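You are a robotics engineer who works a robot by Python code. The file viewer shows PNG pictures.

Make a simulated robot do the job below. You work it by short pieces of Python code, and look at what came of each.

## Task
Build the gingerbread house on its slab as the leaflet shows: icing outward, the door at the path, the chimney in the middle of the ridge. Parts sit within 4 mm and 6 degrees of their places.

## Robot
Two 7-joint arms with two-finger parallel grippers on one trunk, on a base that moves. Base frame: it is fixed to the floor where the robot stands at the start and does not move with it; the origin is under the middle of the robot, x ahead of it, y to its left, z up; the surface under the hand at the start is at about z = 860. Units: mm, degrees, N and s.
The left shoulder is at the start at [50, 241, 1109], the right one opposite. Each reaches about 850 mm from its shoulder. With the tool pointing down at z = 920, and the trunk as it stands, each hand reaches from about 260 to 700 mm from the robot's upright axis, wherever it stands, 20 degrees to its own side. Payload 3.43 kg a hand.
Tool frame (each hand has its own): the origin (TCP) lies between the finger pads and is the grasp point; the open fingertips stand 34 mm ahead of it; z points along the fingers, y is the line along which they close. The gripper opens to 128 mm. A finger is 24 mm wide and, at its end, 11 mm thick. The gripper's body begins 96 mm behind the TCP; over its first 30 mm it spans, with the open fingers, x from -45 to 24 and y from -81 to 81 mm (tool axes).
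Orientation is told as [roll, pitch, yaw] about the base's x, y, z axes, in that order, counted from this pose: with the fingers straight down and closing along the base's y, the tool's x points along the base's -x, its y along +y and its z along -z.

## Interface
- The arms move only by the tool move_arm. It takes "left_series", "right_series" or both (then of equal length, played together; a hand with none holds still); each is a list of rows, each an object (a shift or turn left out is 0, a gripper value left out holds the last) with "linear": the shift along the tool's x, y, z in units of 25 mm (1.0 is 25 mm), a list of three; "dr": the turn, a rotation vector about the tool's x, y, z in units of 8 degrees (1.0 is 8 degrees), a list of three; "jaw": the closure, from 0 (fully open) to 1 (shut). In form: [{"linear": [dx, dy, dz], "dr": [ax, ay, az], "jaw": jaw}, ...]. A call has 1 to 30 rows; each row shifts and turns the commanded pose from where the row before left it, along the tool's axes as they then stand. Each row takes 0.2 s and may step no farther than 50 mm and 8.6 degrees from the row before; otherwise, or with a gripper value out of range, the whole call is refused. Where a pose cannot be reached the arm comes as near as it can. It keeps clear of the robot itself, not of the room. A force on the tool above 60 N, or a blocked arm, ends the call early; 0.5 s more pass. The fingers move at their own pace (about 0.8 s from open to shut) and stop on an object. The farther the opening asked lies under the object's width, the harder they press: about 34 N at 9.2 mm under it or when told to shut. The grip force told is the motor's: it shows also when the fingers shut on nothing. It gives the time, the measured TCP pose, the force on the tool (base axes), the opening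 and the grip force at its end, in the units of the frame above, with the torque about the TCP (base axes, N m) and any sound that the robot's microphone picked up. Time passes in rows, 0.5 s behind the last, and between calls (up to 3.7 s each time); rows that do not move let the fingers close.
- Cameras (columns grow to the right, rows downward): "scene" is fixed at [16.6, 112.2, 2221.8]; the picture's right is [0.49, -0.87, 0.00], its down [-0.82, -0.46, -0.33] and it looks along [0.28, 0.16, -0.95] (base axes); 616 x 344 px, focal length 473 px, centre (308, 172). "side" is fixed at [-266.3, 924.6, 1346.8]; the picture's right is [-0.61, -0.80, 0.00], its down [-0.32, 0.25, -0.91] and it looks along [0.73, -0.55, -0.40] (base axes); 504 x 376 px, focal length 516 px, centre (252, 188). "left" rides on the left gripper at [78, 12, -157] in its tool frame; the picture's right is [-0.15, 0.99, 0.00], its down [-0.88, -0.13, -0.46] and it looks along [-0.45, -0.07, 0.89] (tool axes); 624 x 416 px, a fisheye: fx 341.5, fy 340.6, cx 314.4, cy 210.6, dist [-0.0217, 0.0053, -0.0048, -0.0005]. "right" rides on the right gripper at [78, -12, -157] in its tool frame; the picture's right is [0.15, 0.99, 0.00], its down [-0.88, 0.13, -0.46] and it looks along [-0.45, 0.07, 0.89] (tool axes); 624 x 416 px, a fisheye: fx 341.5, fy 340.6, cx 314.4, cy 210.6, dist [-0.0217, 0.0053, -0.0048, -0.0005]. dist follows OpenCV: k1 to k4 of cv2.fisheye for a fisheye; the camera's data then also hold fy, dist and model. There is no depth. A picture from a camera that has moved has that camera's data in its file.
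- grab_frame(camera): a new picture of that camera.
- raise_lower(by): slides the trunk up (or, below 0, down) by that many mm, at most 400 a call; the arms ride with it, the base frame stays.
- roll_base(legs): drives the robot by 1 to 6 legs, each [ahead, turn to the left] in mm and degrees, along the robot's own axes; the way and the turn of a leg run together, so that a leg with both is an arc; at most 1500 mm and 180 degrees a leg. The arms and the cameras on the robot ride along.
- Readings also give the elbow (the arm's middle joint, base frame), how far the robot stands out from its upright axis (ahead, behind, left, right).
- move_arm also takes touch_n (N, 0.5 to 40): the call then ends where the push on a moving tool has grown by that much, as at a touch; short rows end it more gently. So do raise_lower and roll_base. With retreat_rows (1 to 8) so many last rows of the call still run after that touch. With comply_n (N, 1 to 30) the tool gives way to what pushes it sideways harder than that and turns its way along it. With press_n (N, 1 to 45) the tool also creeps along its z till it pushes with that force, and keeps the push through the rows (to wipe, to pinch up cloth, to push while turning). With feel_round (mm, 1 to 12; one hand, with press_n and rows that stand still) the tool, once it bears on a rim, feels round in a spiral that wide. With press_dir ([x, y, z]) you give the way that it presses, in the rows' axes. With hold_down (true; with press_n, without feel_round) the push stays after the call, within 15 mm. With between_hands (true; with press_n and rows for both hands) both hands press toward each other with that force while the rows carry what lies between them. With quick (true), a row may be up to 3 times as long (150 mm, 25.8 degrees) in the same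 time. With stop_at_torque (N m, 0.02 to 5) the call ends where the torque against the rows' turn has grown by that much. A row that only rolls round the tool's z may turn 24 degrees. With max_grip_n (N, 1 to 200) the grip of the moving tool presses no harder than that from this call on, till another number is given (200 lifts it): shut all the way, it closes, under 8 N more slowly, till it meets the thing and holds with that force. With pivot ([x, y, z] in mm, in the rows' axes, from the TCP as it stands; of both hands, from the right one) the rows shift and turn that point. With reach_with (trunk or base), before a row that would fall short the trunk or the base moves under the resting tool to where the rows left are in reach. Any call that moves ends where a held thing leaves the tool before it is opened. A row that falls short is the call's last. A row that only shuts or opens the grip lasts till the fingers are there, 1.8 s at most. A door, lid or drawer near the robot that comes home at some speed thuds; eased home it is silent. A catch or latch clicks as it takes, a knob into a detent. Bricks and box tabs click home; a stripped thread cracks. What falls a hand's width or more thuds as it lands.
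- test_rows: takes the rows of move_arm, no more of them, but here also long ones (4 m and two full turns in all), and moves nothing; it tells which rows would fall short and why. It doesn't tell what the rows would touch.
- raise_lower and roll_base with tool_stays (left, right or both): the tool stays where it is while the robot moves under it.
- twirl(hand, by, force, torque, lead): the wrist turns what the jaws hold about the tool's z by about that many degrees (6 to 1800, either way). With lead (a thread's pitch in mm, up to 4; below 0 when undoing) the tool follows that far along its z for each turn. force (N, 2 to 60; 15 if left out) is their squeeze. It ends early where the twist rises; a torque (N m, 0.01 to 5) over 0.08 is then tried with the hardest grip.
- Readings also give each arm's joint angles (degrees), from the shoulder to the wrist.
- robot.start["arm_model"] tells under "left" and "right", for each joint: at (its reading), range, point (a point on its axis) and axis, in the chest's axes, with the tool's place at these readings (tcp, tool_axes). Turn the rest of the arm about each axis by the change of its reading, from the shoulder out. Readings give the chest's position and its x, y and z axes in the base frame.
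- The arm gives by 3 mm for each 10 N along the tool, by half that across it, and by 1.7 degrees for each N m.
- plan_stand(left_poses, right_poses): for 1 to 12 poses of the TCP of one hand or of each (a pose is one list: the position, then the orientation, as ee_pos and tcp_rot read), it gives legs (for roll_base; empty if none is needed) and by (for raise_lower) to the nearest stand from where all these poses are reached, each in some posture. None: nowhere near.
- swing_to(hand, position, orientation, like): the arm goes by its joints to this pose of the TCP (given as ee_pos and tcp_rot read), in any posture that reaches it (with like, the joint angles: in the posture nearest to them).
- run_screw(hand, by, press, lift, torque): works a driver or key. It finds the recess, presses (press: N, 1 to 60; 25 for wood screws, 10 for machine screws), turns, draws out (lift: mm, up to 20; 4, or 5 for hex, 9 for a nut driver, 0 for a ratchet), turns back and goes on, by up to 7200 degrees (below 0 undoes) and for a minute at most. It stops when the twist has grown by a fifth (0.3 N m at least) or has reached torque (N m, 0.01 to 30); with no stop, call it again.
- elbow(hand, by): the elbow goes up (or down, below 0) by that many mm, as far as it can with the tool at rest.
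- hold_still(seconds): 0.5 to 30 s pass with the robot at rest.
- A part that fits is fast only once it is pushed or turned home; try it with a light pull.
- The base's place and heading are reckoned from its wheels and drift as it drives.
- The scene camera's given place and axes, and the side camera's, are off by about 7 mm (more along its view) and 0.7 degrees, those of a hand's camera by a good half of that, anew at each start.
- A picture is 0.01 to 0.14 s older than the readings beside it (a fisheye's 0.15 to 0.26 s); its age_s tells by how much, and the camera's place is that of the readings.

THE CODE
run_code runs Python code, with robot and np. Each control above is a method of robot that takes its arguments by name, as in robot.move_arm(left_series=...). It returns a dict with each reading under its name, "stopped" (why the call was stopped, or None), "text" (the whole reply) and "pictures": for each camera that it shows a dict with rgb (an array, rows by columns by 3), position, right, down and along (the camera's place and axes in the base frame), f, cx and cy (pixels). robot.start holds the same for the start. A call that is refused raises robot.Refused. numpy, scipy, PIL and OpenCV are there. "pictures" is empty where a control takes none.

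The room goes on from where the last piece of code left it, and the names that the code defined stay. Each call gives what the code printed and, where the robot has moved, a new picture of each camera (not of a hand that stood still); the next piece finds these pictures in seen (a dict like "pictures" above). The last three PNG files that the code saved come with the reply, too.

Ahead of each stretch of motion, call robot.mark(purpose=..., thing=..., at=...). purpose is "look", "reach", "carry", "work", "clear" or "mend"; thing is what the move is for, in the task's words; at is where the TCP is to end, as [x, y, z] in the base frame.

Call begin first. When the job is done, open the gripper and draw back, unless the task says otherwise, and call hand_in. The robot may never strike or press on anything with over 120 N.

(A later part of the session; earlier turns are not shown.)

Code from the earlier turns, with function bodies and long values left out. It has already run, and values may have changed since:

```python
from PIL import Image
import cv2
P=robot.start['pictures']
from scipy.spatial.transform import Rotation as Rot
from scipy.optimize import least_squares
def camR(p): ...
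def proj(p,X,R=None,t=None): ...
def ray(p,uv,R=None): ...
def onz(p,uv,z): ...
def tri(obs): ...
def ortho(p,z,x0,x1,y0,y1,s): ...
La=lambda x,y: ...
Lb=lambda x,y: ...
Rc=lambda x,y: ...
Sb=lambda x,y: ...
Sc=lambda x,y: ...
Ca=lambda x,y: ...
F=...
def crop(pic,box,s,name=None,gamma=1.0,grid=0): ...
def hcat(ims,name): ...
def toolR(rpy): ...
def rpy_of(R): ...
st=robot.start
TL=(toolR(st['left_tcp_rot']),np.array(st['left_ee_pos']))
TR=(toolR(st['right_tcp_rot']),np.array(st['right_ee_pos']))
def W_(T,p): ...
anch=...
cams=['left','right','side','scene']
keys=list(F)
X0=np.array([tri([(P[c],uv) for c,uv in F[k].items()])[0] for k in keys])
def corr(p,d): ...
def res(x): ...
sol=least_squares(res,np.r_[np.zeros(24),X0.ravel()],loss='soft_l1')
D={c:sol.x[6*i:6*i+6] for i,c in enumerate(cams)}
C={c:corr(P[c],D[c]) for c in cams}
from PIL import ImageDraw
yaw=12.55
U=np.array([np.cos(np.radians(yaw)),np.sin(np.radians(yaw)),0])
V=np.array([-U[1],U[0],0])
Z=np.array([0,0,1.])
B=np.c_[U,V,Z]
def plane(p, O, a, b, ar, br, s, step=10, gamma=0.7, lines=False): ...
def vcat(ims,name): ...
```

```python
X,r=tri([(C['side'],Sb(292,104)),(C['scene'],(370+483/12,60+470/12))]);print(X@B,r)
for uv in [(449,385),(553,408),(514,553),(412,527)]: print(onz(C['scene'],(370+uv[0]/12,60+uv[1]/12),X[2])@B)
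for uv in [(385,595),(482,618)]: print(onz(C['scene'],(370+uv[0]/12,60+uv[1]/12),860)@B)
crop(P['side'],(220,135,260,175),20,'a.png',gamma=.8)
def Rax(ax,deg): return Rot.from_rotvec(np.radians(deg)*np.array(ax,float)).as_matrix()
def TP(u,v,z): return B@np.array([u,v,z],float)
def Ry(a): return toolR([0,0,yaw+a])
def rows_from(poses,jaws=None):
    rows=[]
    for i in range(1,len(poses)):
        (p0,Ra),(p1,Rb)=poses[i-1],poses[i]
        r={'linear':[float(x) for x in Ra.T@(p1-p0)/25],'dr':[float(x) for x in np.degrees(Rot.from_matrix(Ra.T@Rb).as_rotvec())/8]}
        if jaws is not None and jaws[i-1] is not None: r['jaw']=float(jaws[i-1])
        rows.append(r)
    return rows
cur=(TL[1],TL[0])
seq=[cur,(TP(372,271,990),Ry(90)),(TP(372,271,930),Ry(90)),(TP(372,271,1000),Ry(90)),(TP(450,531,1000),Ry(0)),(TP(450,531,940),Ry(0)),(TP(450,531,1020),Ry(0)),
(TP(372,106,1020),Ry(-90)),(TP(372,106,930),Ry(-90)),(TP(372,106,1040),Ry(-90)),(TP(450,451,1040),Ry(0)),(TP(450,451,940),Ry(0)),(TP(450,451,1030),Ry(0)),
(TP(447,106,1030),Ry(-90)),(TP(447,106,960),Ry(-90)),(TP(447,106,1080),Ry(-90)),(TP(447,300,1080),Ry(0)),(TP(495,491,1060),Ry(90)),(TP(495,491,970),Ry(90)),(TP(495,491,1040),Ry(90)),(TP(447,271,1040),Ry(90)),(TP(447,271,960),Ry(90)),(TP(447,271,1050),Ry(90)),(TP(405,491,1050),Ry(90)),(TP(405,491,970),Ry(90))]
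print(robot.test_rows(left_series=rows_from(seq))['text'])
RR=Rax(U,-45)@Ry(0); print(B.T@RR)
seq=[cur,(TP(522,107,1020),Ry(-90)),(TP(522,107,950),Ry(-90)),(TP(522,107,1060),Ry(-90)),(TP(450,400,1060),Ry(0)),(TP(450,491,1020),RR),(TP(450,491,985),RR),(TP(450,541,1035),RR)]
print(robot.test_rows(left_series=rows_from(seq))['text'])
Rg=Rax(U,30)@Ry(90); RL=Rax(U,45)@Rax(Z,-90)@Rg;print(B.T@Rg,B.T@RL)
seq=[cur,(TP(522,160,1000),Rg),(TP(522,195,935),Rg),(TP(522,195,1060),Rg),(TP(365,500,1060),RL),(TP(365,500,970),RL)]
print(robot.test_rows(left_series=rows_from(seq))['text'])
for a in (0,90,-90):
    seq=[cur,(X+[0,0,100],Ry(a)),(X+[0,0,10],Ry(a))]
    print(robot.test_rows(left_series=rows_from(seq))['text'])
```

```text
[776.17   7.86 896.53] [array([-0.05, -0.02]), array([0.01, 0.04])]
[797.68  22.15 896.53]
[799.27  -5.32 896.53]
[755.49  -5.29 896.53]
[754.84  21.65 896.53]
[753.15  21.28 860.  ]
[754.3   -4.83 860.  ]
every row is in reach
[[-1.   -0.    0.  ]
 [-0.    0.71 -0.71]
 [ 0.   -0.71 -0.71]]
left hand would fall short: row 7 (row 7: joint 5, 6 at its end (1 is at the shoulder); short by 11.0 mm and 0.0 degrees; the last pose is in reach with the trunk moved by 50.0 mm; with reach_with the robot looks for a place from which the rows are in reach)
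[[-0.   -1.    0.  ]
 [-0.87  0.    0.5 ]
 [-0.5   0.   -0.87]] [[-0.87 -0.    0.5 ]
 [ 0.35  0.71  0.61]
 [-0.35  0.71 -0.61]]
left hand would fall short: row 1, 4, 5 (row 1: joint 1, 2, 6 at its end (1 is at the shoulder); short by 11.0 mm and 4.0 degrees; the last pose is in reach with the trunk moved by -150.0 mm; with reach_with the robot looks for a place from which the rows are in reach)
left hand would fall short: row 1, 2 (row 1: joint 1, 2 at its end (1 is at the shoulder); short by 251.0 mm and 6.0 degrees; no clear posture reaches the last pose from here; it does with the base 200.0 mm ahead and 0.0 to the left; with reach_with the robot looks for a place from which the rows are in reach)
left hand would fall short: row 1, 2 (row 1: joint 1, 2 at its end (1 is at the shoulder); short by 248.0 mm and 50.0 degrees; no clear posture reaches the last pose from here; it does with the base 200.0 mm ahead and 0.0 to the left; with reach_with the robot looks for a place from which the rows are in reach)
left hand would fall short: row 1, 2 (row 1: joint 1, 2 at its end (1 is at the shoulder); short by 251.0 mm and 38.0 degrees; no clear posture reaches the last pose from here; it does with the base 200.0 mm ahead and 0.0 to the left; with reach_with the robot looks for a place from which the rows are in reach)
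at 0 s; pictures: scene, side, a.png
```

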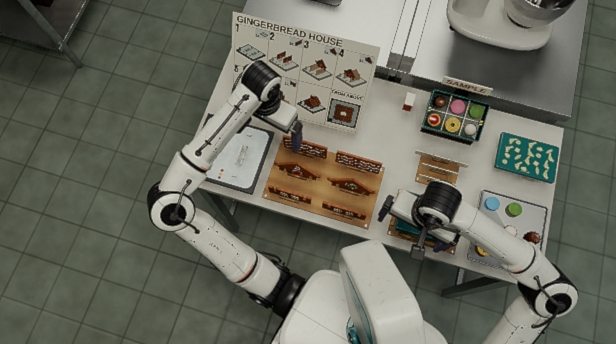

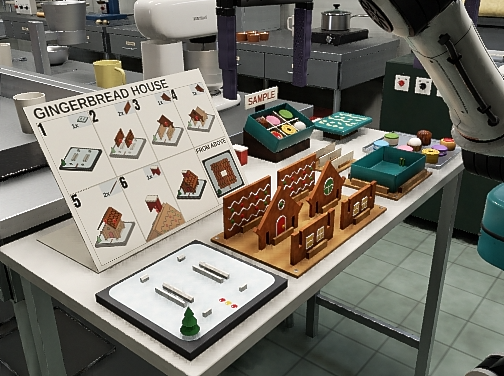

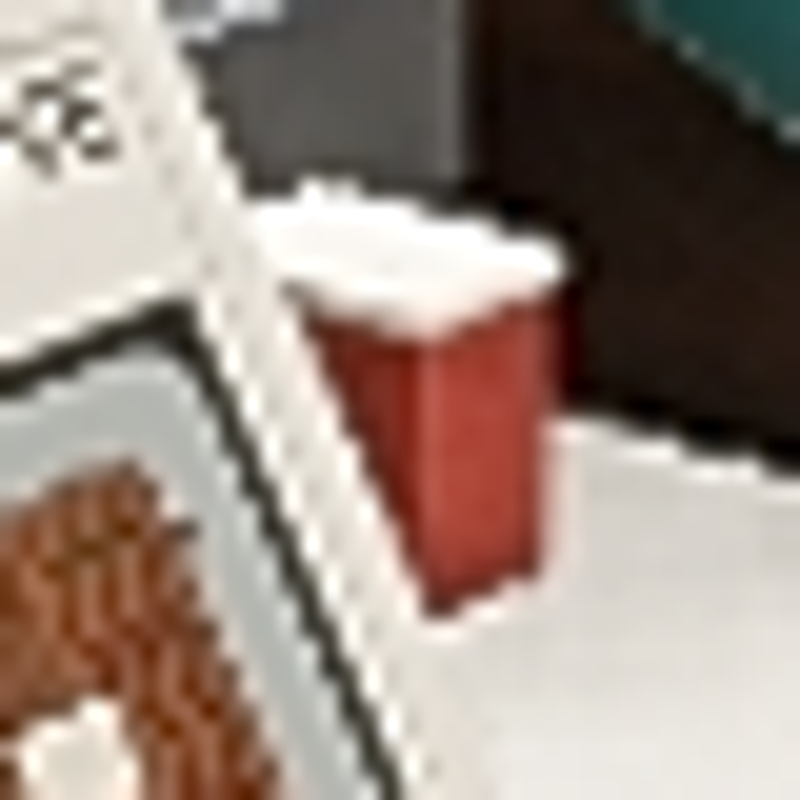

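```python
AM=st['arm_model']['left'];Q0=np.array(AM['at']);RNG=np.array(AM['range']);PT=np.array(AM['point']);AX=np.array(AM['axis']);AX/=np.linalg.norm(AX,axis=1)[:,None]
def fk(q,ch=np.array([-0.7,-0.5,1109.1])):
    R=np.eye(3);t=np.zeros(3);pts=[]
    for i in range(7):
        pts.append(R@PT[i]+t+ch)
        Ri=cv2.Rodrigues(AX[i]*np.radians(q[i]-Q0[i]))[0]
        t=t+R@(PT[i]-Ri@PT[i]);R=R@Ri
    return R@np.array(AM['tcp'])+t+ch,R@np.array(AM['tool_axes']).T,np.array(pts)
def ik(p,R,q0,dz=0,w=1.):
    ch=np.array([-0.7,-0.5,1109.1+dz]);mid=RNG.mean(1);hw=(RNG[:,1]-RNG[:,0])/2
    def f(q):
        a,b,_=fk(q,ch);return np.r_[a-p,200*cv2.Rodrigues(R.T@b)[0].ravel(),w*((q-mid)/hw)**6,.002*(q-q0)]
    s=least_squares(f,np.clip(q0,RNG[:,0]+.1,RNG[:,1]-.1),bounds=(RNG[:,0],RNG[:,1]),max_nfev=100)
    return s.x,np.linalg.norm(s.fun[:6]),fk(s.x,ch)[2][3]
Rc_=Rax(V,-38)@Ry(0);print(B.T@Rc_)
plan={'wA':(TP(372,271,930),Ry(90)),'wL':(TP(450,531,940),Ry(0)),'wB':(TP(372,106,930),Ry(-90)),'wBup':(TP(372,106,1000),Ry(-90)),'wR':(TP(450,451,940),Ry(0)),'gB':(TP(447,106,960),Ry(-90)),'gBup':(TP(447,106,1080),Ry(-90)),'mid':(TP(447,300,1080),Ry(0)),'gBp':(TP(495,491,970),Ry(90)),'gBpu':(TP(495,491,1050),Ry(90)),
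'gD':(TP(447,271,960),Ry(90)),'gDp':(TP(405,491,970),Ry(90)),'mid2':(TP(447,300,1040),Ry(0)),'r1':(TP(522,107,950),Ry(-90)),'r1p':(TP(450,491,985),RR),'r1o':(TP(450,531,1025),RR),'mid3':(TP(447,300,1040),Ry(0)),'r2':(TP(522,195,935),Rg),'r2p':(TP(365,500,970),RL),'ch':(TP(760,8,905),Rc_),'chp':(TP(450,475,1010),Rax(Z,90)@Rc_)}
for dz in (0,60,120):
    q=np.array([110,40,70,80,60,-100,0.]);print('dz',dz)
    for k,(p,R) in plan.items():
        q,e,el=ik(p,R,q,dz);print(k,q.round(0),round(e,2),el.round(0))
```

```text
[[-0.79 -0.    0.62]
 [-0.    1.   -0.  ]
 [-0.62 -0.   -0.79]]
dz 0
wA [ -1. 119.   1. 133. 112. -71. 142.] 0.01 [  72.  512. 1259.]
wL [ 19. 109. -28.  87. 109. -83.   1.] 0.0 [  35.  536. 1204.]
wB [-47. 136.  54. 128. 112. -70.  -7.] 0.01 [ 226.  446. 1260.]
wBup [-42. 134.  62. 124. 122. -81. -10.] 0.0 [ 208.  452. 1273.]
wR [ -22.   84.   39.  100.   87. -108.   19.] 0.01 [  56.  550. 1083.]
gB [ 113.   48. -101.  112.  106.  -90.  -15.] 0.0 [ 256.  457. 1191.]
gBup [ 135.   42. -110.  101.  124.  -95.  -23.] 0.0 [ 227.  433. 1276.]
mid [ 148.   69. -121.  103.  114. -109.   45.] 0.01 [ 124.  525. 1209.]
gBp [ 124.   86. -109.   82.   90. -105.   99.] 0.0 [  89.  548. 1128.]
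gBpu [ 144.   78. -122.   75.   94. -113.   97.] 0.01 [ 104.  541. 1167.]
gD [ 128.   75. -116.  115.  103.  -95.  142.] 0.0 [ 134.  535. 1163.]
gDp [ 43. 112. -41. 102. 106. -91. 100.] 0.0 [ -10.  534. 1194.]
mid2 [ -8. 121.  20. 108. 122. -89.  38.] 0.0 [  92.  503. 1270.]
r1 [-56. 142.  56.  94. 116. -78. -32.] 0.01 [ 268.  417. 1241.]
r1p [ -23.   89.   34.   55.  127. -113.  -10.] 0.01 [  67.  551. 1108.]
r1o [ -27.  109.   -1.   35.  161. -115.  -31.] 0.17 [ 113.  534. 1189.]
mid3 [ -7. 124.  16. 108. 124. -86.  36.] 0.0 [  89.  495. 1283.]
r2 [-62. 147.  56.  93. 100. -99. 153.] 0.03 [ 292.  396. 1225.]
r2p [ 43. 134. -58. 144.  51. -65.  42.] 23.06 [ -80.  476. 1265.]
ch [ 69.  10. -46.  56.  23. -79.  42.] 0.0 [ 342.  279. 1013.]
chp [ -7. 126.  -1. 112.  89. -92. 126.] 0.0 [  90.  492. 1286.]
dz 60
wA [ 53.  87. -52. 134.  89. -92. 149.] 0.01 [  83.  549. 1158.]
wL [ 52.  99. -57.  88.  96. -86.   4.] 0.0 [  31.  550. 1197.]
wB [ 97.  52. -98. 130.  92. -85.   0.] 0.0 [ 256.  472. 1191.]
wBup [ 115.   51. -103.  128.  106.  -86.   -3.] 0.0 [ 243.  468. 1253.]
wR [ 110.   96. -107.  102.   89.  -93.   19.] 0.0 [  41.  551. 1160.]
gB [ 113.   47. -113.  114.  102.  -79.  -15.] 0.0 [ 260.  453. 1252.]
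gBup [ 127.   45. -109.  107.  117.  -91.  -19.] 0.0 [ 240.  446. 1303.]
mid [ 137.   75. -116.  110.  107. -105.   47.] 0.0 [ 121.  536. 1234.]
gBp [ 116.   88. -110.   85.   90.  -96.   99.] 0.0 [  80.  550. 1176.]
gBpu [ 129.   84. -112.   81.   91. -108.   99.] 0.01 [  93.  547. 1195.]
gD [ 113.   77. -110.  118.   95.  -89.  142.] 0.0 [ 134.  538. 1197.]
gDp [ 91. 105. -84. 104.  91. -97. 102.] 0.0 [  -9.  546. 1170.]
mid2 [ 127.   78. -111.  113.  103. -101.   47.] 0.0 [ 119.  540. 1213.]
r1 [ 100.   44. -101.   96.   97.  -86.  -26.] 0.0 [ 285.  440. 1207.]
r1p [  78.   91.  -83.   56.  135. -103.  -19.] 0.01 [  63.  551. 1169.]
r1o [ 114.   85. -113.   38.  131. -115.  -24.] 0.02 [  96.  548. 1181.]
mid3 [ 128.   78. -112.  113.  103. -101.   47.] 0.0 [ 118.  540. 1214.]
r2 [ 109.   34. -122.   93.   93.  -96.  157.] 0.01 [ 306.  400. 1244.]
r2p [ 38. 124. -70. 144.  30. -68.  55.] 19.94 [ -44.  507. 1298.]
ch [ 70.  13. -63.  53.  33. -69.  51.] 0.0 [ 340.  294. 1074.]
chp [ 126.   84. -123.  114.   64. -115.  124.] 0.01 [  95.  547. 1189.]
dz 120
wA [ 18.  82. -29. 132.  77. -87. 148.] 0.01 [  82.  547. 1186.]
wL [  8. 104. -34.  88. 106. -66.   2.] 0.0 [  57.  544. 1294.]
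wB [ 83.  51. -96. 128.  80. -84.   0.] 0.0 [ 256.  471. 1203.]
wBup [ 93.  52. -92. 130.  92. -89.   0.] 0.0 [ 255.  473. 1239.]
wR [  90.   94. -100.  101.   88.  -81.   19.] 0.0 [  45.  551. 1226.]
gB [ 93.  49. -99. 114.  89. -82. -13.] 0.0 [ 268.  461. 1236.]
gBup [ 116.   47. -106.  112.  108.  -87.  -16.] 0.0 [ 253.  455. 1324.]
mid [ 123.   79. -110.  114.  101.  -99.   47.] 0.0 [ 117.  542. 1265.]
gBp [ 101.   88. -105.   85.   91.  -85.   99.] 0.0 [  79.  550. 1229.]
gBpu [ 107.   87.  -98.   84.   90. -100.   99.] 0.0 [  82.  549. 1236.]
gD [ 91.  77. -97. 117.  87. -84. 143.] 0.0 [ 136.  539. 1228.]
gDp [ 96. 105. -99. 104.  88. -88. 102.] 0.0 [ -11.  545. 1220.]
mid2 [100.  81. -91. 116.  95. -97.  47.] 0.0 [ 115.  544. 1240.]
r1 [ 82.  44. -87.  96.  84. -88. -26.] 0.0 [ 285.  441. 1198.]
r1p [ 56.  89. -73.  54. 140. -96. -27.] 0.0 [  73.  550. 1220.]
r1o [  86.   85.  -96.   38.  136. -108.  -30.] 0.01 [  99.  547. 1223.]
mid3 [ 110.   81. -103.  116.   96.  -95.   47.] 0.0 [ 114.  544. 1248.]
r2 [  97.   35. -117.   91.   84.  -95.  158.] 0.01 [ 314.  402. 1253.]
r2p [ 43. 114. -88. 144.  11. -76.  65.] 0.02 [ -24.  532. 1309.]
ch [ 72.  13. -81.  47.  42. -58.  58.] 0.0 [ 342.  292. 1139.]
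chp [ 104.   84. -111.  114.   59. -108.  129.] 0.01 [  98.  547. 1234.]
at 0 s; pictures: none, as the robot has not moved
```

```python
R1p=Rax(U,45)@Ry(0); R2g=Rax(U,-30)@Ry(-90); R2p=Rax(U,-45)@Rax(Z,90)@R2g;print(B.T@R1p,B.T@R2g,B.T@R2p)
plan={'gDp':(TP(405,491,970),Ry(90)),'r1':(TP(522,271,950),Ry(90)),'r1u':(TP(522,271,1060),Ry(90)),'r1p':(TP(450,491,985),R1p),'r1o':(TP(450,451,1025),R1p),'mid3':(TP(447,300,1040),Ry(0)),'r2':(TP(522,185,935),R2g),'r2u':(TP(522,185,1035),R2g),'r2pu':(TP(365,482,1020),R2p),'r2p':(TP(365,482,970),R2p),'r2o':(TP(335,512,1000),R2p),'mid4':(TP(447,300,1040),Ry(0)),'ch':(TP(760,8,905),Rc_),'chp':(TP(450,475,1010),Rax(Z,90)@Rc_)}
for dz in (0,60):
    q=np.array([91,105,-84,104,91,-97,102.]);print('dz',dz)
    for k,(p,R) in plan.items():
        q,e,el=ik(p,R,q,dz);print(k,q.round(0),round(e,2),el.round(0))
print(robot.test_rows(left_series=rows_from([cur]+list(plan.values())))['text'])
```

```text
[[-1.   -0.   -0.  ]
 [-0.    0.71  0.71]
 [-0.    0.71 -0.71]] [[ 0.    1.   -0.  ]
 [ 0.87 -0.   -0.5 ]
 [-0.5   0.   -0.87]] [[-0.87  0.    0.5 ]
 [-0.35  0.71 -0.61]
 [-0.35 -0.71 -0.61]]
dz 0
gDp [ 42. 112. -40. 102. 107. -91. 100.] 0.0 [ -10.  533. 1197.]
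r1 [ 113.   66. -105.   98.  100.  -94.  134.] 0.0 [ 184.  516. 1160.]
r1u [ 136.   58. -119.   89.  112. -101.  130.] 0.0 [ 181.  494. 1230.]
r1p [ 148.   78. -147.  112.   64. -115.   34.] 7.28 [ 103.  542. 1163.]
r1o [ 151.   68. -147.  112.   76. -115.   39.] 12.75 [ 126.  524. 1212.]
mid3 [ 141.   73. -118.  108.  110. -106.   46.] 0.0 [ 122.  533. 1186.]
r2 [ 82.  71. -74.  98. 111. -79. -51.] 0.0 [ 170.  527. 1097.]
r2u [101.  68. -80.  93. 118. -89. -47.] 0.0 [ 183.  520. 1138.]
r2pu [112. 128. -84.  98. 128. -91.   3.] 0.0 [-115.  497. 1046.]
r2p [110. 131. -92.  99. 128. -85.  -4.] 0.0 [-127.  488. 1044.]
r2o [106. 132. -85.  93. 131. -92.  -6.] 0.0 [-135.  485. 1058.]
mid4 [ 141.   73. -118.  108.  110. -106.   46.] 0.0 [ 123.  533. 1185.]
ch [  96.   16. -108.   56.   70.  -59.   62.] 0.0 [ 352.  307. 1136.]
chp [ 155.   76. -147.  110.   73. -115.  122.] 8.48 [ 100.  540. 1177.]
dz 60
gDp [ 87. 105. -81. 104.  92. -96. 102.] 0.0 [ -10.  546. 1175.]
r1 [ 92.  68. -89. 100.  91. -92. 135.] 0.0 [ 186.  520. 1174.]
r1u [ 126.   63. -114.   95.  106.  -97.  132.] 0.0 [ 183.  508. 1255.]
r1p [ 116.   84. -121.  114.   56. -114.   37.] 0.01 [ 101.  547. 1183.]
r1o [ 139.   74. -141.  116.   68. -115.   44.] 0.02 [ 126.  535. 1233.]
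mid3 [ 130.   78. -114.  113.  103. -101.   47.] 0.0 [ 118.  540. 1215.]
r2 [ 69.  70. -69.  98. 107. -73. -54.] 0.0 [ 167.  526. 1131.]
r2u [ 80.  69. -65.  97. 111. -86. -48.] 0.0 [ 178.  523. 1156.]
r2pu [104. 131. -93.  99. 131. -81.  -8.] 0.0 [-134.  487. 1122.]
r2p [ 108.  132. -102.   98.  129.  -77.  -13.] 0.0 [-134.  483. 1106.]
r2o [105. 134. -95.  93. 131. -86. -15.] 0.0 [-144.  478. 1114.]
mid4 [ 128.   78. -112.  113.  103. -101.   47.] 0.0 [ 118.  540. 1213.]
ch [  91.   14. -112.   53.   69.  -53.   66.] 0.0 [ 354.  299. 1170.]
chp [ 126.   84. -123.  114.   64. -115.  124.] 0.01 [  95.  547. 1189.]
left hand would fall short: row 13, 14 (row 13: joint 1, 2 at its end (1 is at the shoulder); short by 126.0 mm and 10.0 degrees; another posture of the arm reaches the last pose; with reach_with the robot looks for a place from which the rows are in reach)
at 0 s; pictures: scene, side
```

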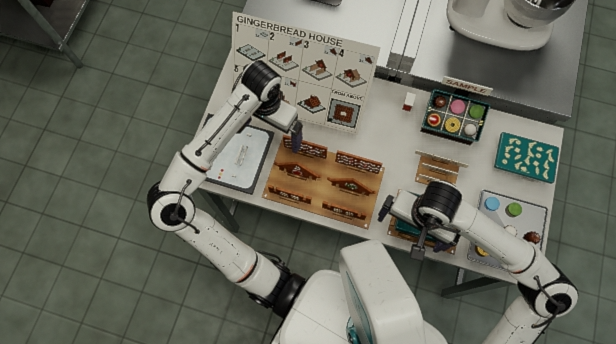

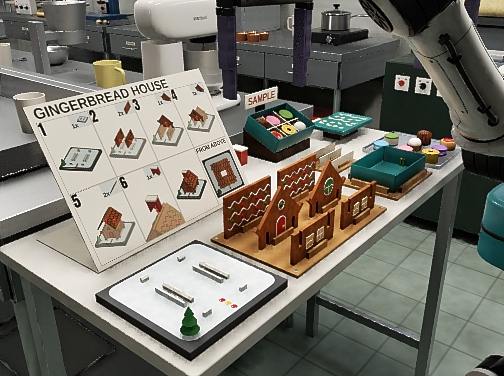

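```python
from scipy.interpolate import PchipInterpolator
from scipy.spatial.transform import Slerp
cmd=[TL[1].copy(),toolR([0,0,0])]; JAW=[0.0]; LOG={}
def jw(mm): return 1-mm/128.
def make_path(wps,vmax=40,wmax=8.0,rnd=25,nmin=2):
    # polyline with rounded corners; orientation slerped between the waypoints
    W=[tuple(cmd)]+list(wps);ps=np.array([w[0] for w in W]);Rs=Rot.from_matrix([w[1] for w in W])
    L=np.linalg.norm(np.diff(ps,axis=0),axis=1);A=np.degrees((Rs[:-1].inv()*Rs[1:]).magnitude())
    T=np.r_[0,np.cumsum(np.maximum(np.maximum(L/vmax,A/wmax),1e-3))];sl=Slerp(T,Rs)
    def lin(t): return np.array([np.interp(t,T,ps[:,k]) for k in range(3)])
    def pos(t):
        for i in range(1,len(W)-1):
            a=(T[i]-T[i-1])*min(.5,rnd/max(L[i-1],1e-6));b=(T[i+1]-T[i])*min(.5,rnd/max(L[i],1e-6))
            if T[i]-a<t<T[i]+b:
                s=(t-T[i]+a)/(a+b);return (1-s)**2*lin(T[i]-a)+2*s*(1-s)*ps[i]+s*s*lin(T[i]+b)
        return lin(t)
    n=max(nmin,int(np.ceil(T[-1])))
    while True:
        w=np.ones(n)
        if n>=5: w[[0,-1]]=.4;w[[1,-2]]=.8
        elif n>=3: w[[0,-1]]=.6
        if T[-1]/w.sum()<=1.0001: break
        n+=1
    ts=np.clip(np.r_[0,np.cumsum(w)]/w.sum()*T[-1],0,T[-1])
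    return [(pos(t),sl(t).as_matrix()) for t in ts]
def show(r):
    p=np.array(r['left_ee_pos']);R=toolR(r['left_tcp_rot'])
    print('t',r['time'],'stop',r['stopped'],'uvz',p@B,'err',(p-cmd[0])@B,'rot err',np.degrees(Rot.from_matrix(R@cmd[1].T).as_rotvec())@B,'F',np.array(r['left_wrist_force'])@B,'M',np.array(r['left_wrist_torque'])@B,'open',r['left_opening'],r['left_gripper_force'],'q',r['left_joint angles'],'chest',r['chest position'],r['robot x, y, heading'])
    ex=[l for l in r['text'].split('\n') if not l.startswith(('left_','right_','time','trunk tr','robot x','stands','chest'))]
    if ex: print(ex)
def go(wps,jaw=None,jspan=(0,1),test=False,vmax=40,wmax=8.0,rnd=25,nmin=2,tail=0,**kw):
    ps=make_path(wps,vmax,wmax,rnd,nmin);n=len(ps)-1;js=None
    if jaw is not None: js=[JAW[0]+(jaw-JAW[0])*float(np.clip(((i+1)/n-jspan[0])/(jspan[1]-jspan[0]),0,1)) for i in range(n)]
    rows=rows_from(ps,js)+[{'linear':[0,0,0]}]*tail
    if test or len(rows)>6:
        t=robot.test_rows(left_series=rows)['text'];print(len(rows),'rows:',t)
        if test: return ps
        if 'every row' not in t: raise RuntimeError('reach')
    r=robot.move_arm(left_series=rows,**kw)
    cmd[0],cmd[1]=ps[-1]
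    if jaw is not None: JAW[0]=jaw
    show(r)
    if r['stopped']: cmd[0]=np.array(r['left_ee_pos'])
    LOG['last']=r
    return r
def grip(j,**kw):
    r=robot.move_arm(left_series=[{'jaw':float(j)}],**kw);JAW[0]=j;show(r);LOG['last']=r;return r
def snap(name):
    r=robot.grab_frame(camera='left');s=robot.grab_frame(camera='side');l=LOG['last']
    LOG[name]=dict(pic=r['pictures']['left'],side=s['pictures']['side'],p=np.array(l['left_ee_pos']),R=toolR(l['left_tcp_rot']),cmd=(cmd[0].copy(),cmd[1].copy()),open=l['left_opening'],q=l['left_joint angles'],ch=l['chest position'])
    e=LOG[name];print(name,e['R'].T@(e['pic']['position']-e['p']),np.degrees(Rot.from_matrix((TL[0].T@camR(P['left'])).T@e['R'].T@camR(e['pic'])).as_rotvec()))
    return r
LOG['s0']=dict(pic=P['left'],side=P['side'],p=TL[1],R=TL[0],cmd=(cmd[0].copy(),cmd[1].copy()),open=128.)
robot.mark(purpose='reach',thing='first side wall',at=[float(x) for x in TP(372,271,932)])
r=go([(TP(372,271,1000),Ry(90))],jaw=jw(36),jspan=(0,.7),wmax=7)
g=snap('wA0');print(g['text'])
```

```text
17 rows: every row is in reach
t 3.9 stop None uvz [ 372.42  272.08 1001.2 ] err [0.42 1.08 1.2 ] rot err [-0.2   0.1  -0.15] F [ 0.11  0.49 -0.1 ] M [-0.04  0.01  0.  ] open 36.0 0.1 q [7.6, 130.1, 0.6, 128.2, 128.0, -73.2, 132.3] chest [0.8, 0.0, 1109.3] [1.9, -1.5, 0.0]
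["left joints allow a turn about the tool's z of: [320.0, -50.0]"]
wA0 [  77.8    12.14 -156.61] [-0.1  -0.12  0.04]
taken
at 4 s; pictures: scene, left, side
```

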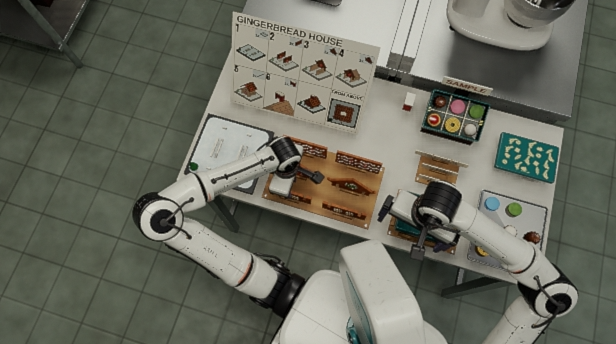

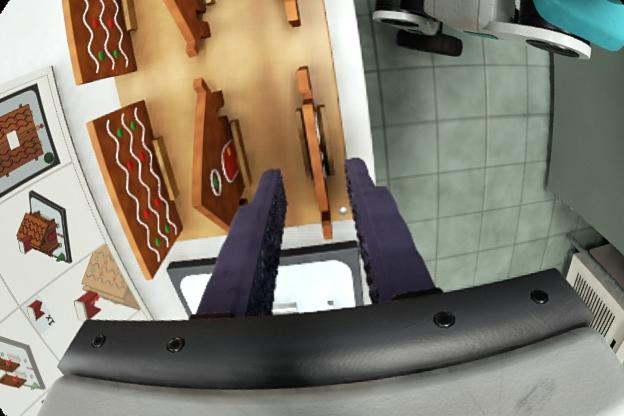

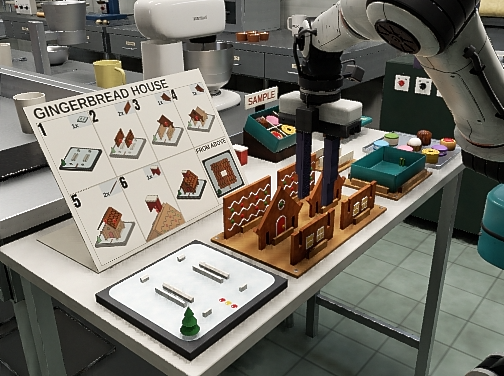

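```python
G=dict(t=7.,wl=65.,wh=60.,ws=45.,sw=4.3,gs=40.,gw=56.,gh=106.,gl=62.,lip=6.,rt=6.,rl=67.5,rh=86.,
 z0=864.,ru=446.6,rv=189.,ry=0.,du=75.,dv=82.,su=450.,sv=491.3,sy=0.,sz=874.)
def wallpoly(g):
    L,H,s,w=g['wl'],g['wh'],g['ws'],g['sw']
    return np.array([(-L,0),(L,0),(L,H),(s+w,H),(s+w,H/2-.5),(s-w,H/2-.5),(s-w,H),(-s+w,H),(-s+w,H/2-.5),(-s-w,H/2-.5),(-s-w,H),(-L,H)])
def gablepoly(g):
    s,w,W,H,l=g['gs'],g['sw'],g['gw'],g['gh'],g['gl'];k=g['lip']/2**.5;m=3.8
    h=[(s-w,0),(s-w,30.5),(s+w,30.5),(s+w,0),(W,0),(W,H-l-m-(l+m-W)),(l+k+m,H-l+k-m),(l+k,H-l+k),(l,H-l)]
    return np.array(h+[(0,H)]+[(-a,b) for a,b in h[::-1]])
def roofpoly(g): return np.array([(-g['rl'],0),(g['rl'],0),(g['rl'],g['rh']),(-g['rl'],g['rh'])])
def rect(a0,a1,z0,z1): return np.array([(a0,z0),(a1,z0),(a1,z1),(a0,z1)],float)
def prism(poly,th,R,t):
    # local x: thickness (icing at -x), y: length, z: up
    n=len(poly);v=np.r_[np.c_[np.full(n,-th/2),poly],np.c_[np.full(n,th/2),poly]]
    return dict(poly=poly,th=th,R=R,t=t,V=v@R.T+t,E=[(i,(i+1)%n) for i in range(n)]+[(n+i,n+(i+1)%n) for i in range(n)]+[(i,n+i) for i in range(n)])
SLOT=dict(wA=(-1,1),wB=(-1,-1),gD=(0,1),gB=(0,-1),r1=(1,1),r2=(1,-1))
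def shape(k,g): return (wallpoly(g),g['t']) if k[0]=='w' else (gablepoly(g),g['t']) if k[0]=='g' else (roofpoly(g),g['rt'])
def rackpose(k,g):
    R=B@Rax(Z,g['ry']);i,j=SLOT[k];return R,TP(g['ru'],g['rv'],g['z0'])+R@np.array([i*g['du'],j*g['dv'],0])
def rack(g,ks=SLOT):
    o={}
    for k in SLOT:
        R,t=rackpose(k,g)
        if k in ks:o[k]=prism(*shape(k,g),R,t)
        for s in(-1,1):o['_rail%s%d'%(k,s)]=prism(rect(-30,30,0,14),5.,R,t+R[:,0]*s*8)
    return o
def fingers(R,p,op):
    o={};Rf=R@np.array([[0,1,0],[-1,0,0],[0,0,1.]]).T
    for s in(-1,1):
        o['_f%d'%s]=prism(rect(-14,14,-3,36),13,Rf,p+R[:,1]*s*(op/2+5.5));o['_g%d'%s]=prism(rect(-14,14,-100,0),23,Rf,p+R[:,1]*s*(op/2+10.5))
    o['_body']=prism(rect(-45,29,-126,-94),190,Rf,p);return o
def inpoly(poly,a,b):
    ins=np.zeros(len(a),bool);n=len(poly)
    for i in range(n):
        (x0,y0),(x1,y1)=poly[i],poly[(i+1)%n]
        if y0!=y1: ins^=((y0>b)!=(y1>b))&(a<(x1-x0)*(b-y0)/(y1-y0)+x0)
    return ins
def hidden(X,c,objs):
    h=np.zeros(len(X),bool)
    for o in objs.values():
        x=(X-o['t'])@o['R'];cc=(c-o['t'])@o['R'];d=cc-x;L=np.linalg.norm(d,axis=1);d=d/L[:,None];pl=o['poly']
        with np.errstate(all='ignore'):
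            for s in(-1,1):
                t=(s*o['th']/2-x[:,0])/d[:,0];q=x+d*t[:,None];h|=(t>.3)&(t<L)&inpoly(pl,q[:,1],q[:,2])
            for i in range(len(pl)):
                a,b=pl[i],pl[(i+1)%len(pl)];e=b-a;n=np.array([e[1],-e[0]])
                t=((a-x[:,1:])@n)/(d[:,1:]@n);q=x+d*t[:,None];s=(q[:,1:]-a)@e/(e@e)
                h|=(t>.3)&(t<L)&(s>=0)&(s<=1)&(abs(q[:,0])<=o['th']/2)
    return h
def samples(cam,objs,step=2.):
    S=[]
    for k,o in objs.items():
        if k[0]=='_':continue
        for i,j in o['E']:
            L=np.linalg.norm(o['V'][i]-o['V'][j]);n=max(3,int(L/step)) if L<30 else int(15+(L-30)/step/2)
            S+=[(k,i,j,(m+1)/(n+1)) for m in range(n)]
    X=np.array([objs[k]['V'][i]*(1-s)+objs[k]['V'][j]*s for k,i,j,s in S]);uv=proj(cam,X);H,W=cam['rgb'].shape[:2]
    ok=~hidden(X,np.array(cam['position']),objs)&(uv[:,0]>4)&(uv[:,1]>4)&(uv[:,0]<W-4)&(uv[:,1]<H-4)
    return [s for s,o in zip(S,ok) if o],X[ok]
def overlay(cam,objs,box,s,name=None,gamma=.7,extra=None):
    im=crop(cam,box,s,gamma=gamma);d=ImageDraw.Draw(im);S,X=samples(cam,objs,1.)
    for u,v in (proj(cam,X)-box[:2])*s: d.ellipse([u-1,v-1,u+1,v+1],fill=(0,255,255))
    if extra is not None:
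        for u,v in (proj(cam,extra)-box[:2])*s: d.ellipse([u-2,v-2,u+2,v+2],fill=(255,0,255))
    if name: im.save(name)
    return im
e=LOG['wA0'];cam=corr(e['pic'],D['left'])
tp=lambda op:np.array([[12,-op/2,34],[-12,-op/2,34],[12,op/2,34],[-12,op/2,34.]])
overlay(cam,{**rack(G),**fingers(e['R'],e['p'],36)},(60,0,380,290),4,'a.png',extra=tp(36)@e['R'].T+e['p'])
overlay(corr(e['side'],D['side']),{**rack(G),**fingers(e['R'],e['p'],36)},(205,140,400,285),7,'b.png',extra=tp(36)@e['R'].T+e['p'])
```

```text
at 4 s; pictures: a.png, b.png
```

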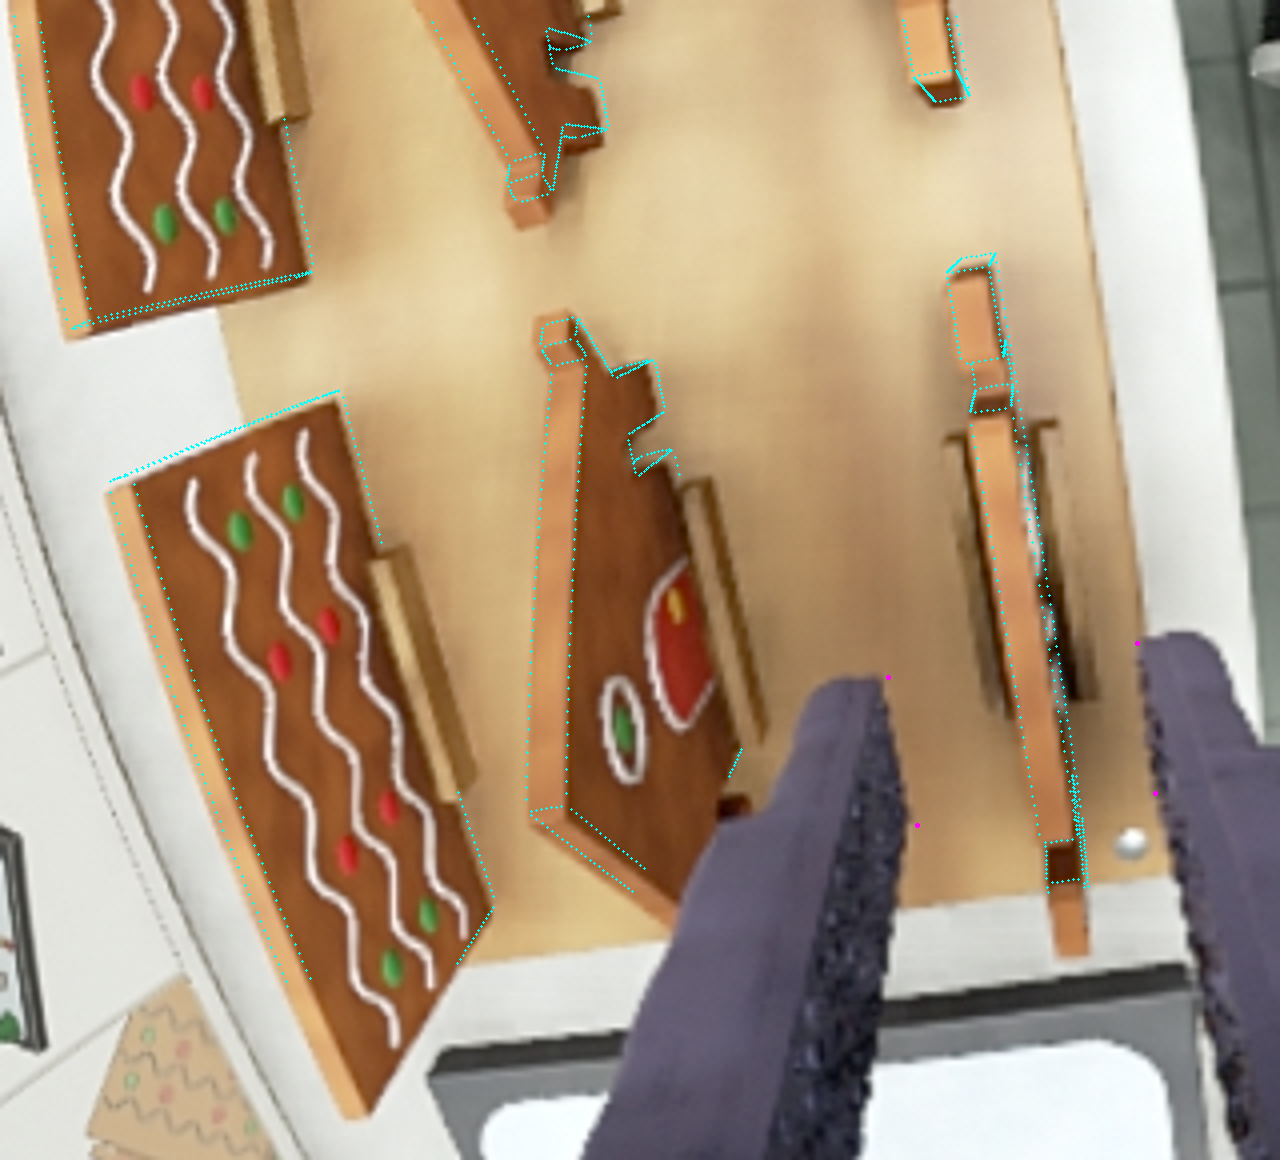

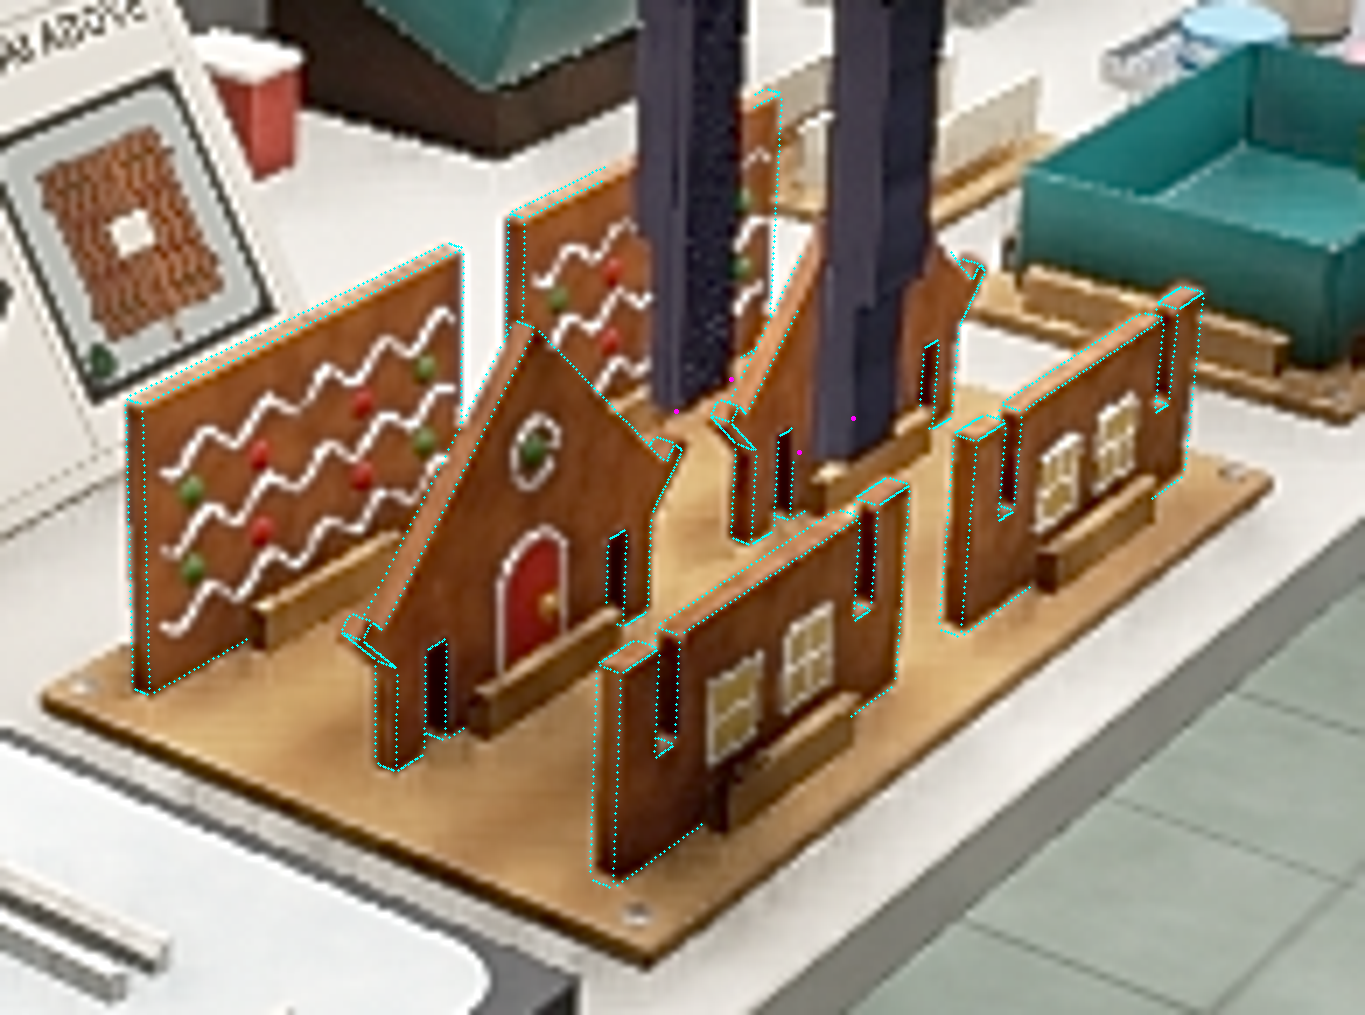

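```python
from scipy.ndimage import map_coordinates
from scipy.spatial import cKDTree
def match(cam,objs,rad=3.,sep=2.5,thr=10.,step=2.):
    S,X=samples(cam,objs,step)
    if not len(S): return [],np.zeros((0,2)),np.zeros((0,2))
    uv=proj(cam,X);Dd=np.array([objs[k]['V'][j]-objs[k]['V'][i] for k,i,j,s in S]);Dd/=np.linalg.norm(Dd,axis=1)[:,None]
    t=proj(cam,X+.5*Dd)-uv;tl=np.linalg.norm(t,axis=1);t/=tl[:,None];n=np.c_[-t[:,1],t[:,0]]
    S2,X2=samples(cam,objs,.7);uv2=proj(cam,X2);tr=cKDTree(uv2)
    img=cam['rgb'].astype(float);ds=np.arange(-rad-1,rad+1.01,.25)
    pts=uv[:,None,:]+ds[None,:,None]*n[:,None,:]
    prof=sum(np.stack([map_coordinates(img[...,c],[pts[...,1]+o*t[:,1:2]-.5,pts[...,0]+o*t[:,0:1]-.5],order=1,mode='nearest') for c in range(3)],-1) for o in(-.7,0,.7))/3
    gr=np.linalg.norm(prof[:,6:]-prof[:,:-6],axis=2)/1.5;dc=ds[3:-3];oS=[];oP=[];oN=[]
    for m in range(len(S)):
        nb=[a for a in tr.query_ball_point(uv[m],2*rad+1) if S2[a][:3]!=S[m][:3]]
        lo,hi=-rad,rad;bad=False
        for a in nb:
            d=uv2[a]-uv[m]
            if abs(d@t[m])<1.3:
                x=d@n[m]
                if abs(x)<sep: bad=True;break
                if x>0:hi=min(hi,x/2)
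                else:lo=max(lo,x/2)
        if bad: continue
        gg=np.where((dc>=lo)&(dc<=hi),gr[m],0);a=gg.argmax()
        if gg[a]<thr or a==0 or a==len(gg)-1 or gr[m,a-1]>gg[a] or gr[m,a+1]>gg[a]: continue
        sl=slice(max(0,a-4),a+5);w=np.maximum(gr[m,sl]-.6*gg[a],0);x=(w*dc[sl]).sum()/w.sum()
        oS.append(S[m]);oP.append(uv[m]+x*n[m]);oN.append(n[m])
    return oS,np.array(oP).reshape(-1,2),np.array(oN).reshape(-1,2)
def fit(par,free,views,extra=None,rads=(4,2.5,1.5),prior=None,sig=.7,verbose=True):
    par={k:np.array(v,float) for k,v in par.items()};prior={k:np.array((prior or {}).get(k,par[k]),float) for k in free}
    def unpack(x):
        p=dict(par);i=0
        for k in free:
            n=par[k].size;p[k]=x[i:i+n].reshape(par[k].shape);i+=n
        return p
    x=np.concatenate([par[k].ravel() for k in free]);xp=np.concatenate([prior[k].ravel() for k in free]);sg=np.concatenate([np.broadcast_to(free[k],par[k].shape).ravel() for k in free])
    for rad in rads:
        p=unpack(x);Ms=[]
        for v in views:
            S,Pp,N=match(*v(p),rad=rad);grp={}
            for m,s in enumerate(S):grp.setdefault(s[0],[]).append((m,)+s[1:])
            Ms.append(({k:(np.array(a)[:,:3].astype(int),np.array(a)[:,3:]) for k,a in grp.items()},Pp,N))
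        def er(p):
            out=[]
            for v,(grp,Pp,N) in zip(views,Ms):
                cam,objs=v(p);X=np.zeros((len(Pp),3))
                for k,(I,s) in grp.items():X[I[:,0]]=objs[k]['V'][I[:,1]]*(1-s)+objs[k]['V'][I[:,2]]*s
                out.append(((proj(cam,X)-Pp)*N).sum(1))
            return out
        def f(x):
            p=unpack(x);r=np.concatenate(er(p));c=.4;r=np.sign(r)*c*np.sqrt(np.log1p((r/c)**2))/sig
            return np.r_[r,(x-xp)/sg,extra(p) if extra else []]
        s=least_squares(f,x,x_scale=sg,max_nfev=12,diff_step=None);x=s.x
    p=unpack(x);sd=unpack(np.sqrt(np.diag(np.linalg.inv(s.jac.T@s.jac))))
    if verbose:
        print('n,med',[(len(r),round(float(np.median(abs(r))),2)) for r in er(p)])
        for k in free: print(k,np.round(p[k],2),'+-',np.round(sd[k],2))
    return p
MR=Rot.from_matrix([LOG[k]['R'].T@camR(LOG[k]['pic']) for k in('s0','wA0')]).mean().as_matrix();MT=np.array([77.6,12,-156.8])
def handpose(name,p):
    # tool pose: mean of the reading and of the picture's own pose, plus a fitted noise term
    e=LOG[name];R2=camR(e['pic'])@MR.T;R=Rot.from_matrix([e['R'],R2]).mean().as_matrix()
    t=(e['p']+e['pic']['position']-R2@MT)/2;n=p.get('n_'+name,np.zeros(6))
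    return Rot.from_rotvec(np.radians(B@n[3:])).as_matrix()@R,t+B@n[:3]
def handcam(name,p):
    R,t=handpose(name,p);q=dict(LOG[name]['pic']);q['position']=t+R@MT;q['right'],q['down'],q['along']=(R@MR).T
    q=corr(q,p['cL']);i=p['iL'];q['f']*=1+i[0]/100;q['fy']*=1+i[0]/100;q['dist']=q['dist']+np.array([i[1]/100,0,0,0]);return q
def fing(name,p): R,t=handpose(name,p);return fingers(R,t,LOG[name]['open'])
PAR=dict(G,cL=D['left'],cR=D['right'],cS=D['side'],cC=D['scene'],iL=np.zeros(2),n_s0=np.zeros(6),n_wA0=np.zeros(6),tip=np.array([12,0,34.]))
hcat([crop(e['pic'],(260,150,300,215),13,gamma=.6),crop(e['pic'],(335,150,375,215),13,gamma=.6)],'a.png')
crop(e['side'],(290,175,340,215),22,'b.png',gamma=.55)
views=[lambda p:(handcam('s0',p),{**rack(p),**fing('s0',p)}),lambda p:(handcam('wA0',p),{**rack(p),**fing('wA0',p)}),lambda p:(corr(P['side'],p['cS']),rack(p)),lambda p:(corr(P['right'],p['cR']),{**rack(p),**fingers(TR[0],TR[1],128)})]
NS=[.3,.3,.3,.08,.08,.08]
free={**{k:2. for k in 't wl wh ws sw gs gw gh gl lip rt rl rh z0 ru rv ry du dv'.split()},'cL':[3,3,5,.3,.3,.3],'cR':[3,3,5,.3,.3,.3],'cS':[6,6,10,.6,.6,.6],'n_s0':NS,'n_wA0':NS,'iL':[.5,.5]}
import time;t0=time.time()
p1=fit(PAR,free,views,rads=(5,3,1.5),prior={k:np.zeros(6) for k in('cL','cR','cS')});print(time.time()-t0)
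overlay(*views[1](p1),(60,0,380,290),4,'c.png')
```

```text
n,med [(576, 0.13), (439, 0.11), (528, 0.1), (410, 0.15)]
t 6.79 +- 0.07
wl 64.7 +- 0.27
wh 59.32 +- 0.44
ws 45.24 +- 0.25
sw 4.45 +- 0.1
gs 40.11 +- 0.19
gw 57.74 +- 0.28
gh 105.25 +- 0.44
gl 62.57 +- 0.29
lip 8.9 +- 0.49
rt 6.66 +- 0.11
rl 67.45 +- 0.29
rh 85.16 +- 0.37
z0 865.6 +- 1.68
ru 446.63 +- 0.45
rv 190.53 +- 0.46
ry 0.28 +- 0.17
du 75.07 +- 0.26
dv 82.16 +- 0.3
cL [-1.24 -1.64  6.03  0.1   0.36  0.06] +- [0.64 0.97 1.69 0.1  0.12 0.16]
cR [-0.29  1.87  3.58 -0.15 -0.16  0.16] +- [1.67 1.51 2.36 0.13 0.17 0.16]
cS [1.36 2.5  1.59 0.07 0.33 0.45] +- [2.86 2.81 3.52 0.15 0.17 0.13]
n_s0 [-0.01 -0.02  0.09 -0.02 -0.01 -0.01] +- [0.3  0.3  0.29 0.07 0.07 0.06]
n_wA0 [-0.01 -0.01 -0.11 -0.01  0.05  0.02] +- [0.3  0.3  0.29 0.07 0.07 0.06]
iL [-0.18 -0.11] +- [0.33 0.19]
9.210181713104248
at 4 s; pictures: a.png, b.png, c.png
```

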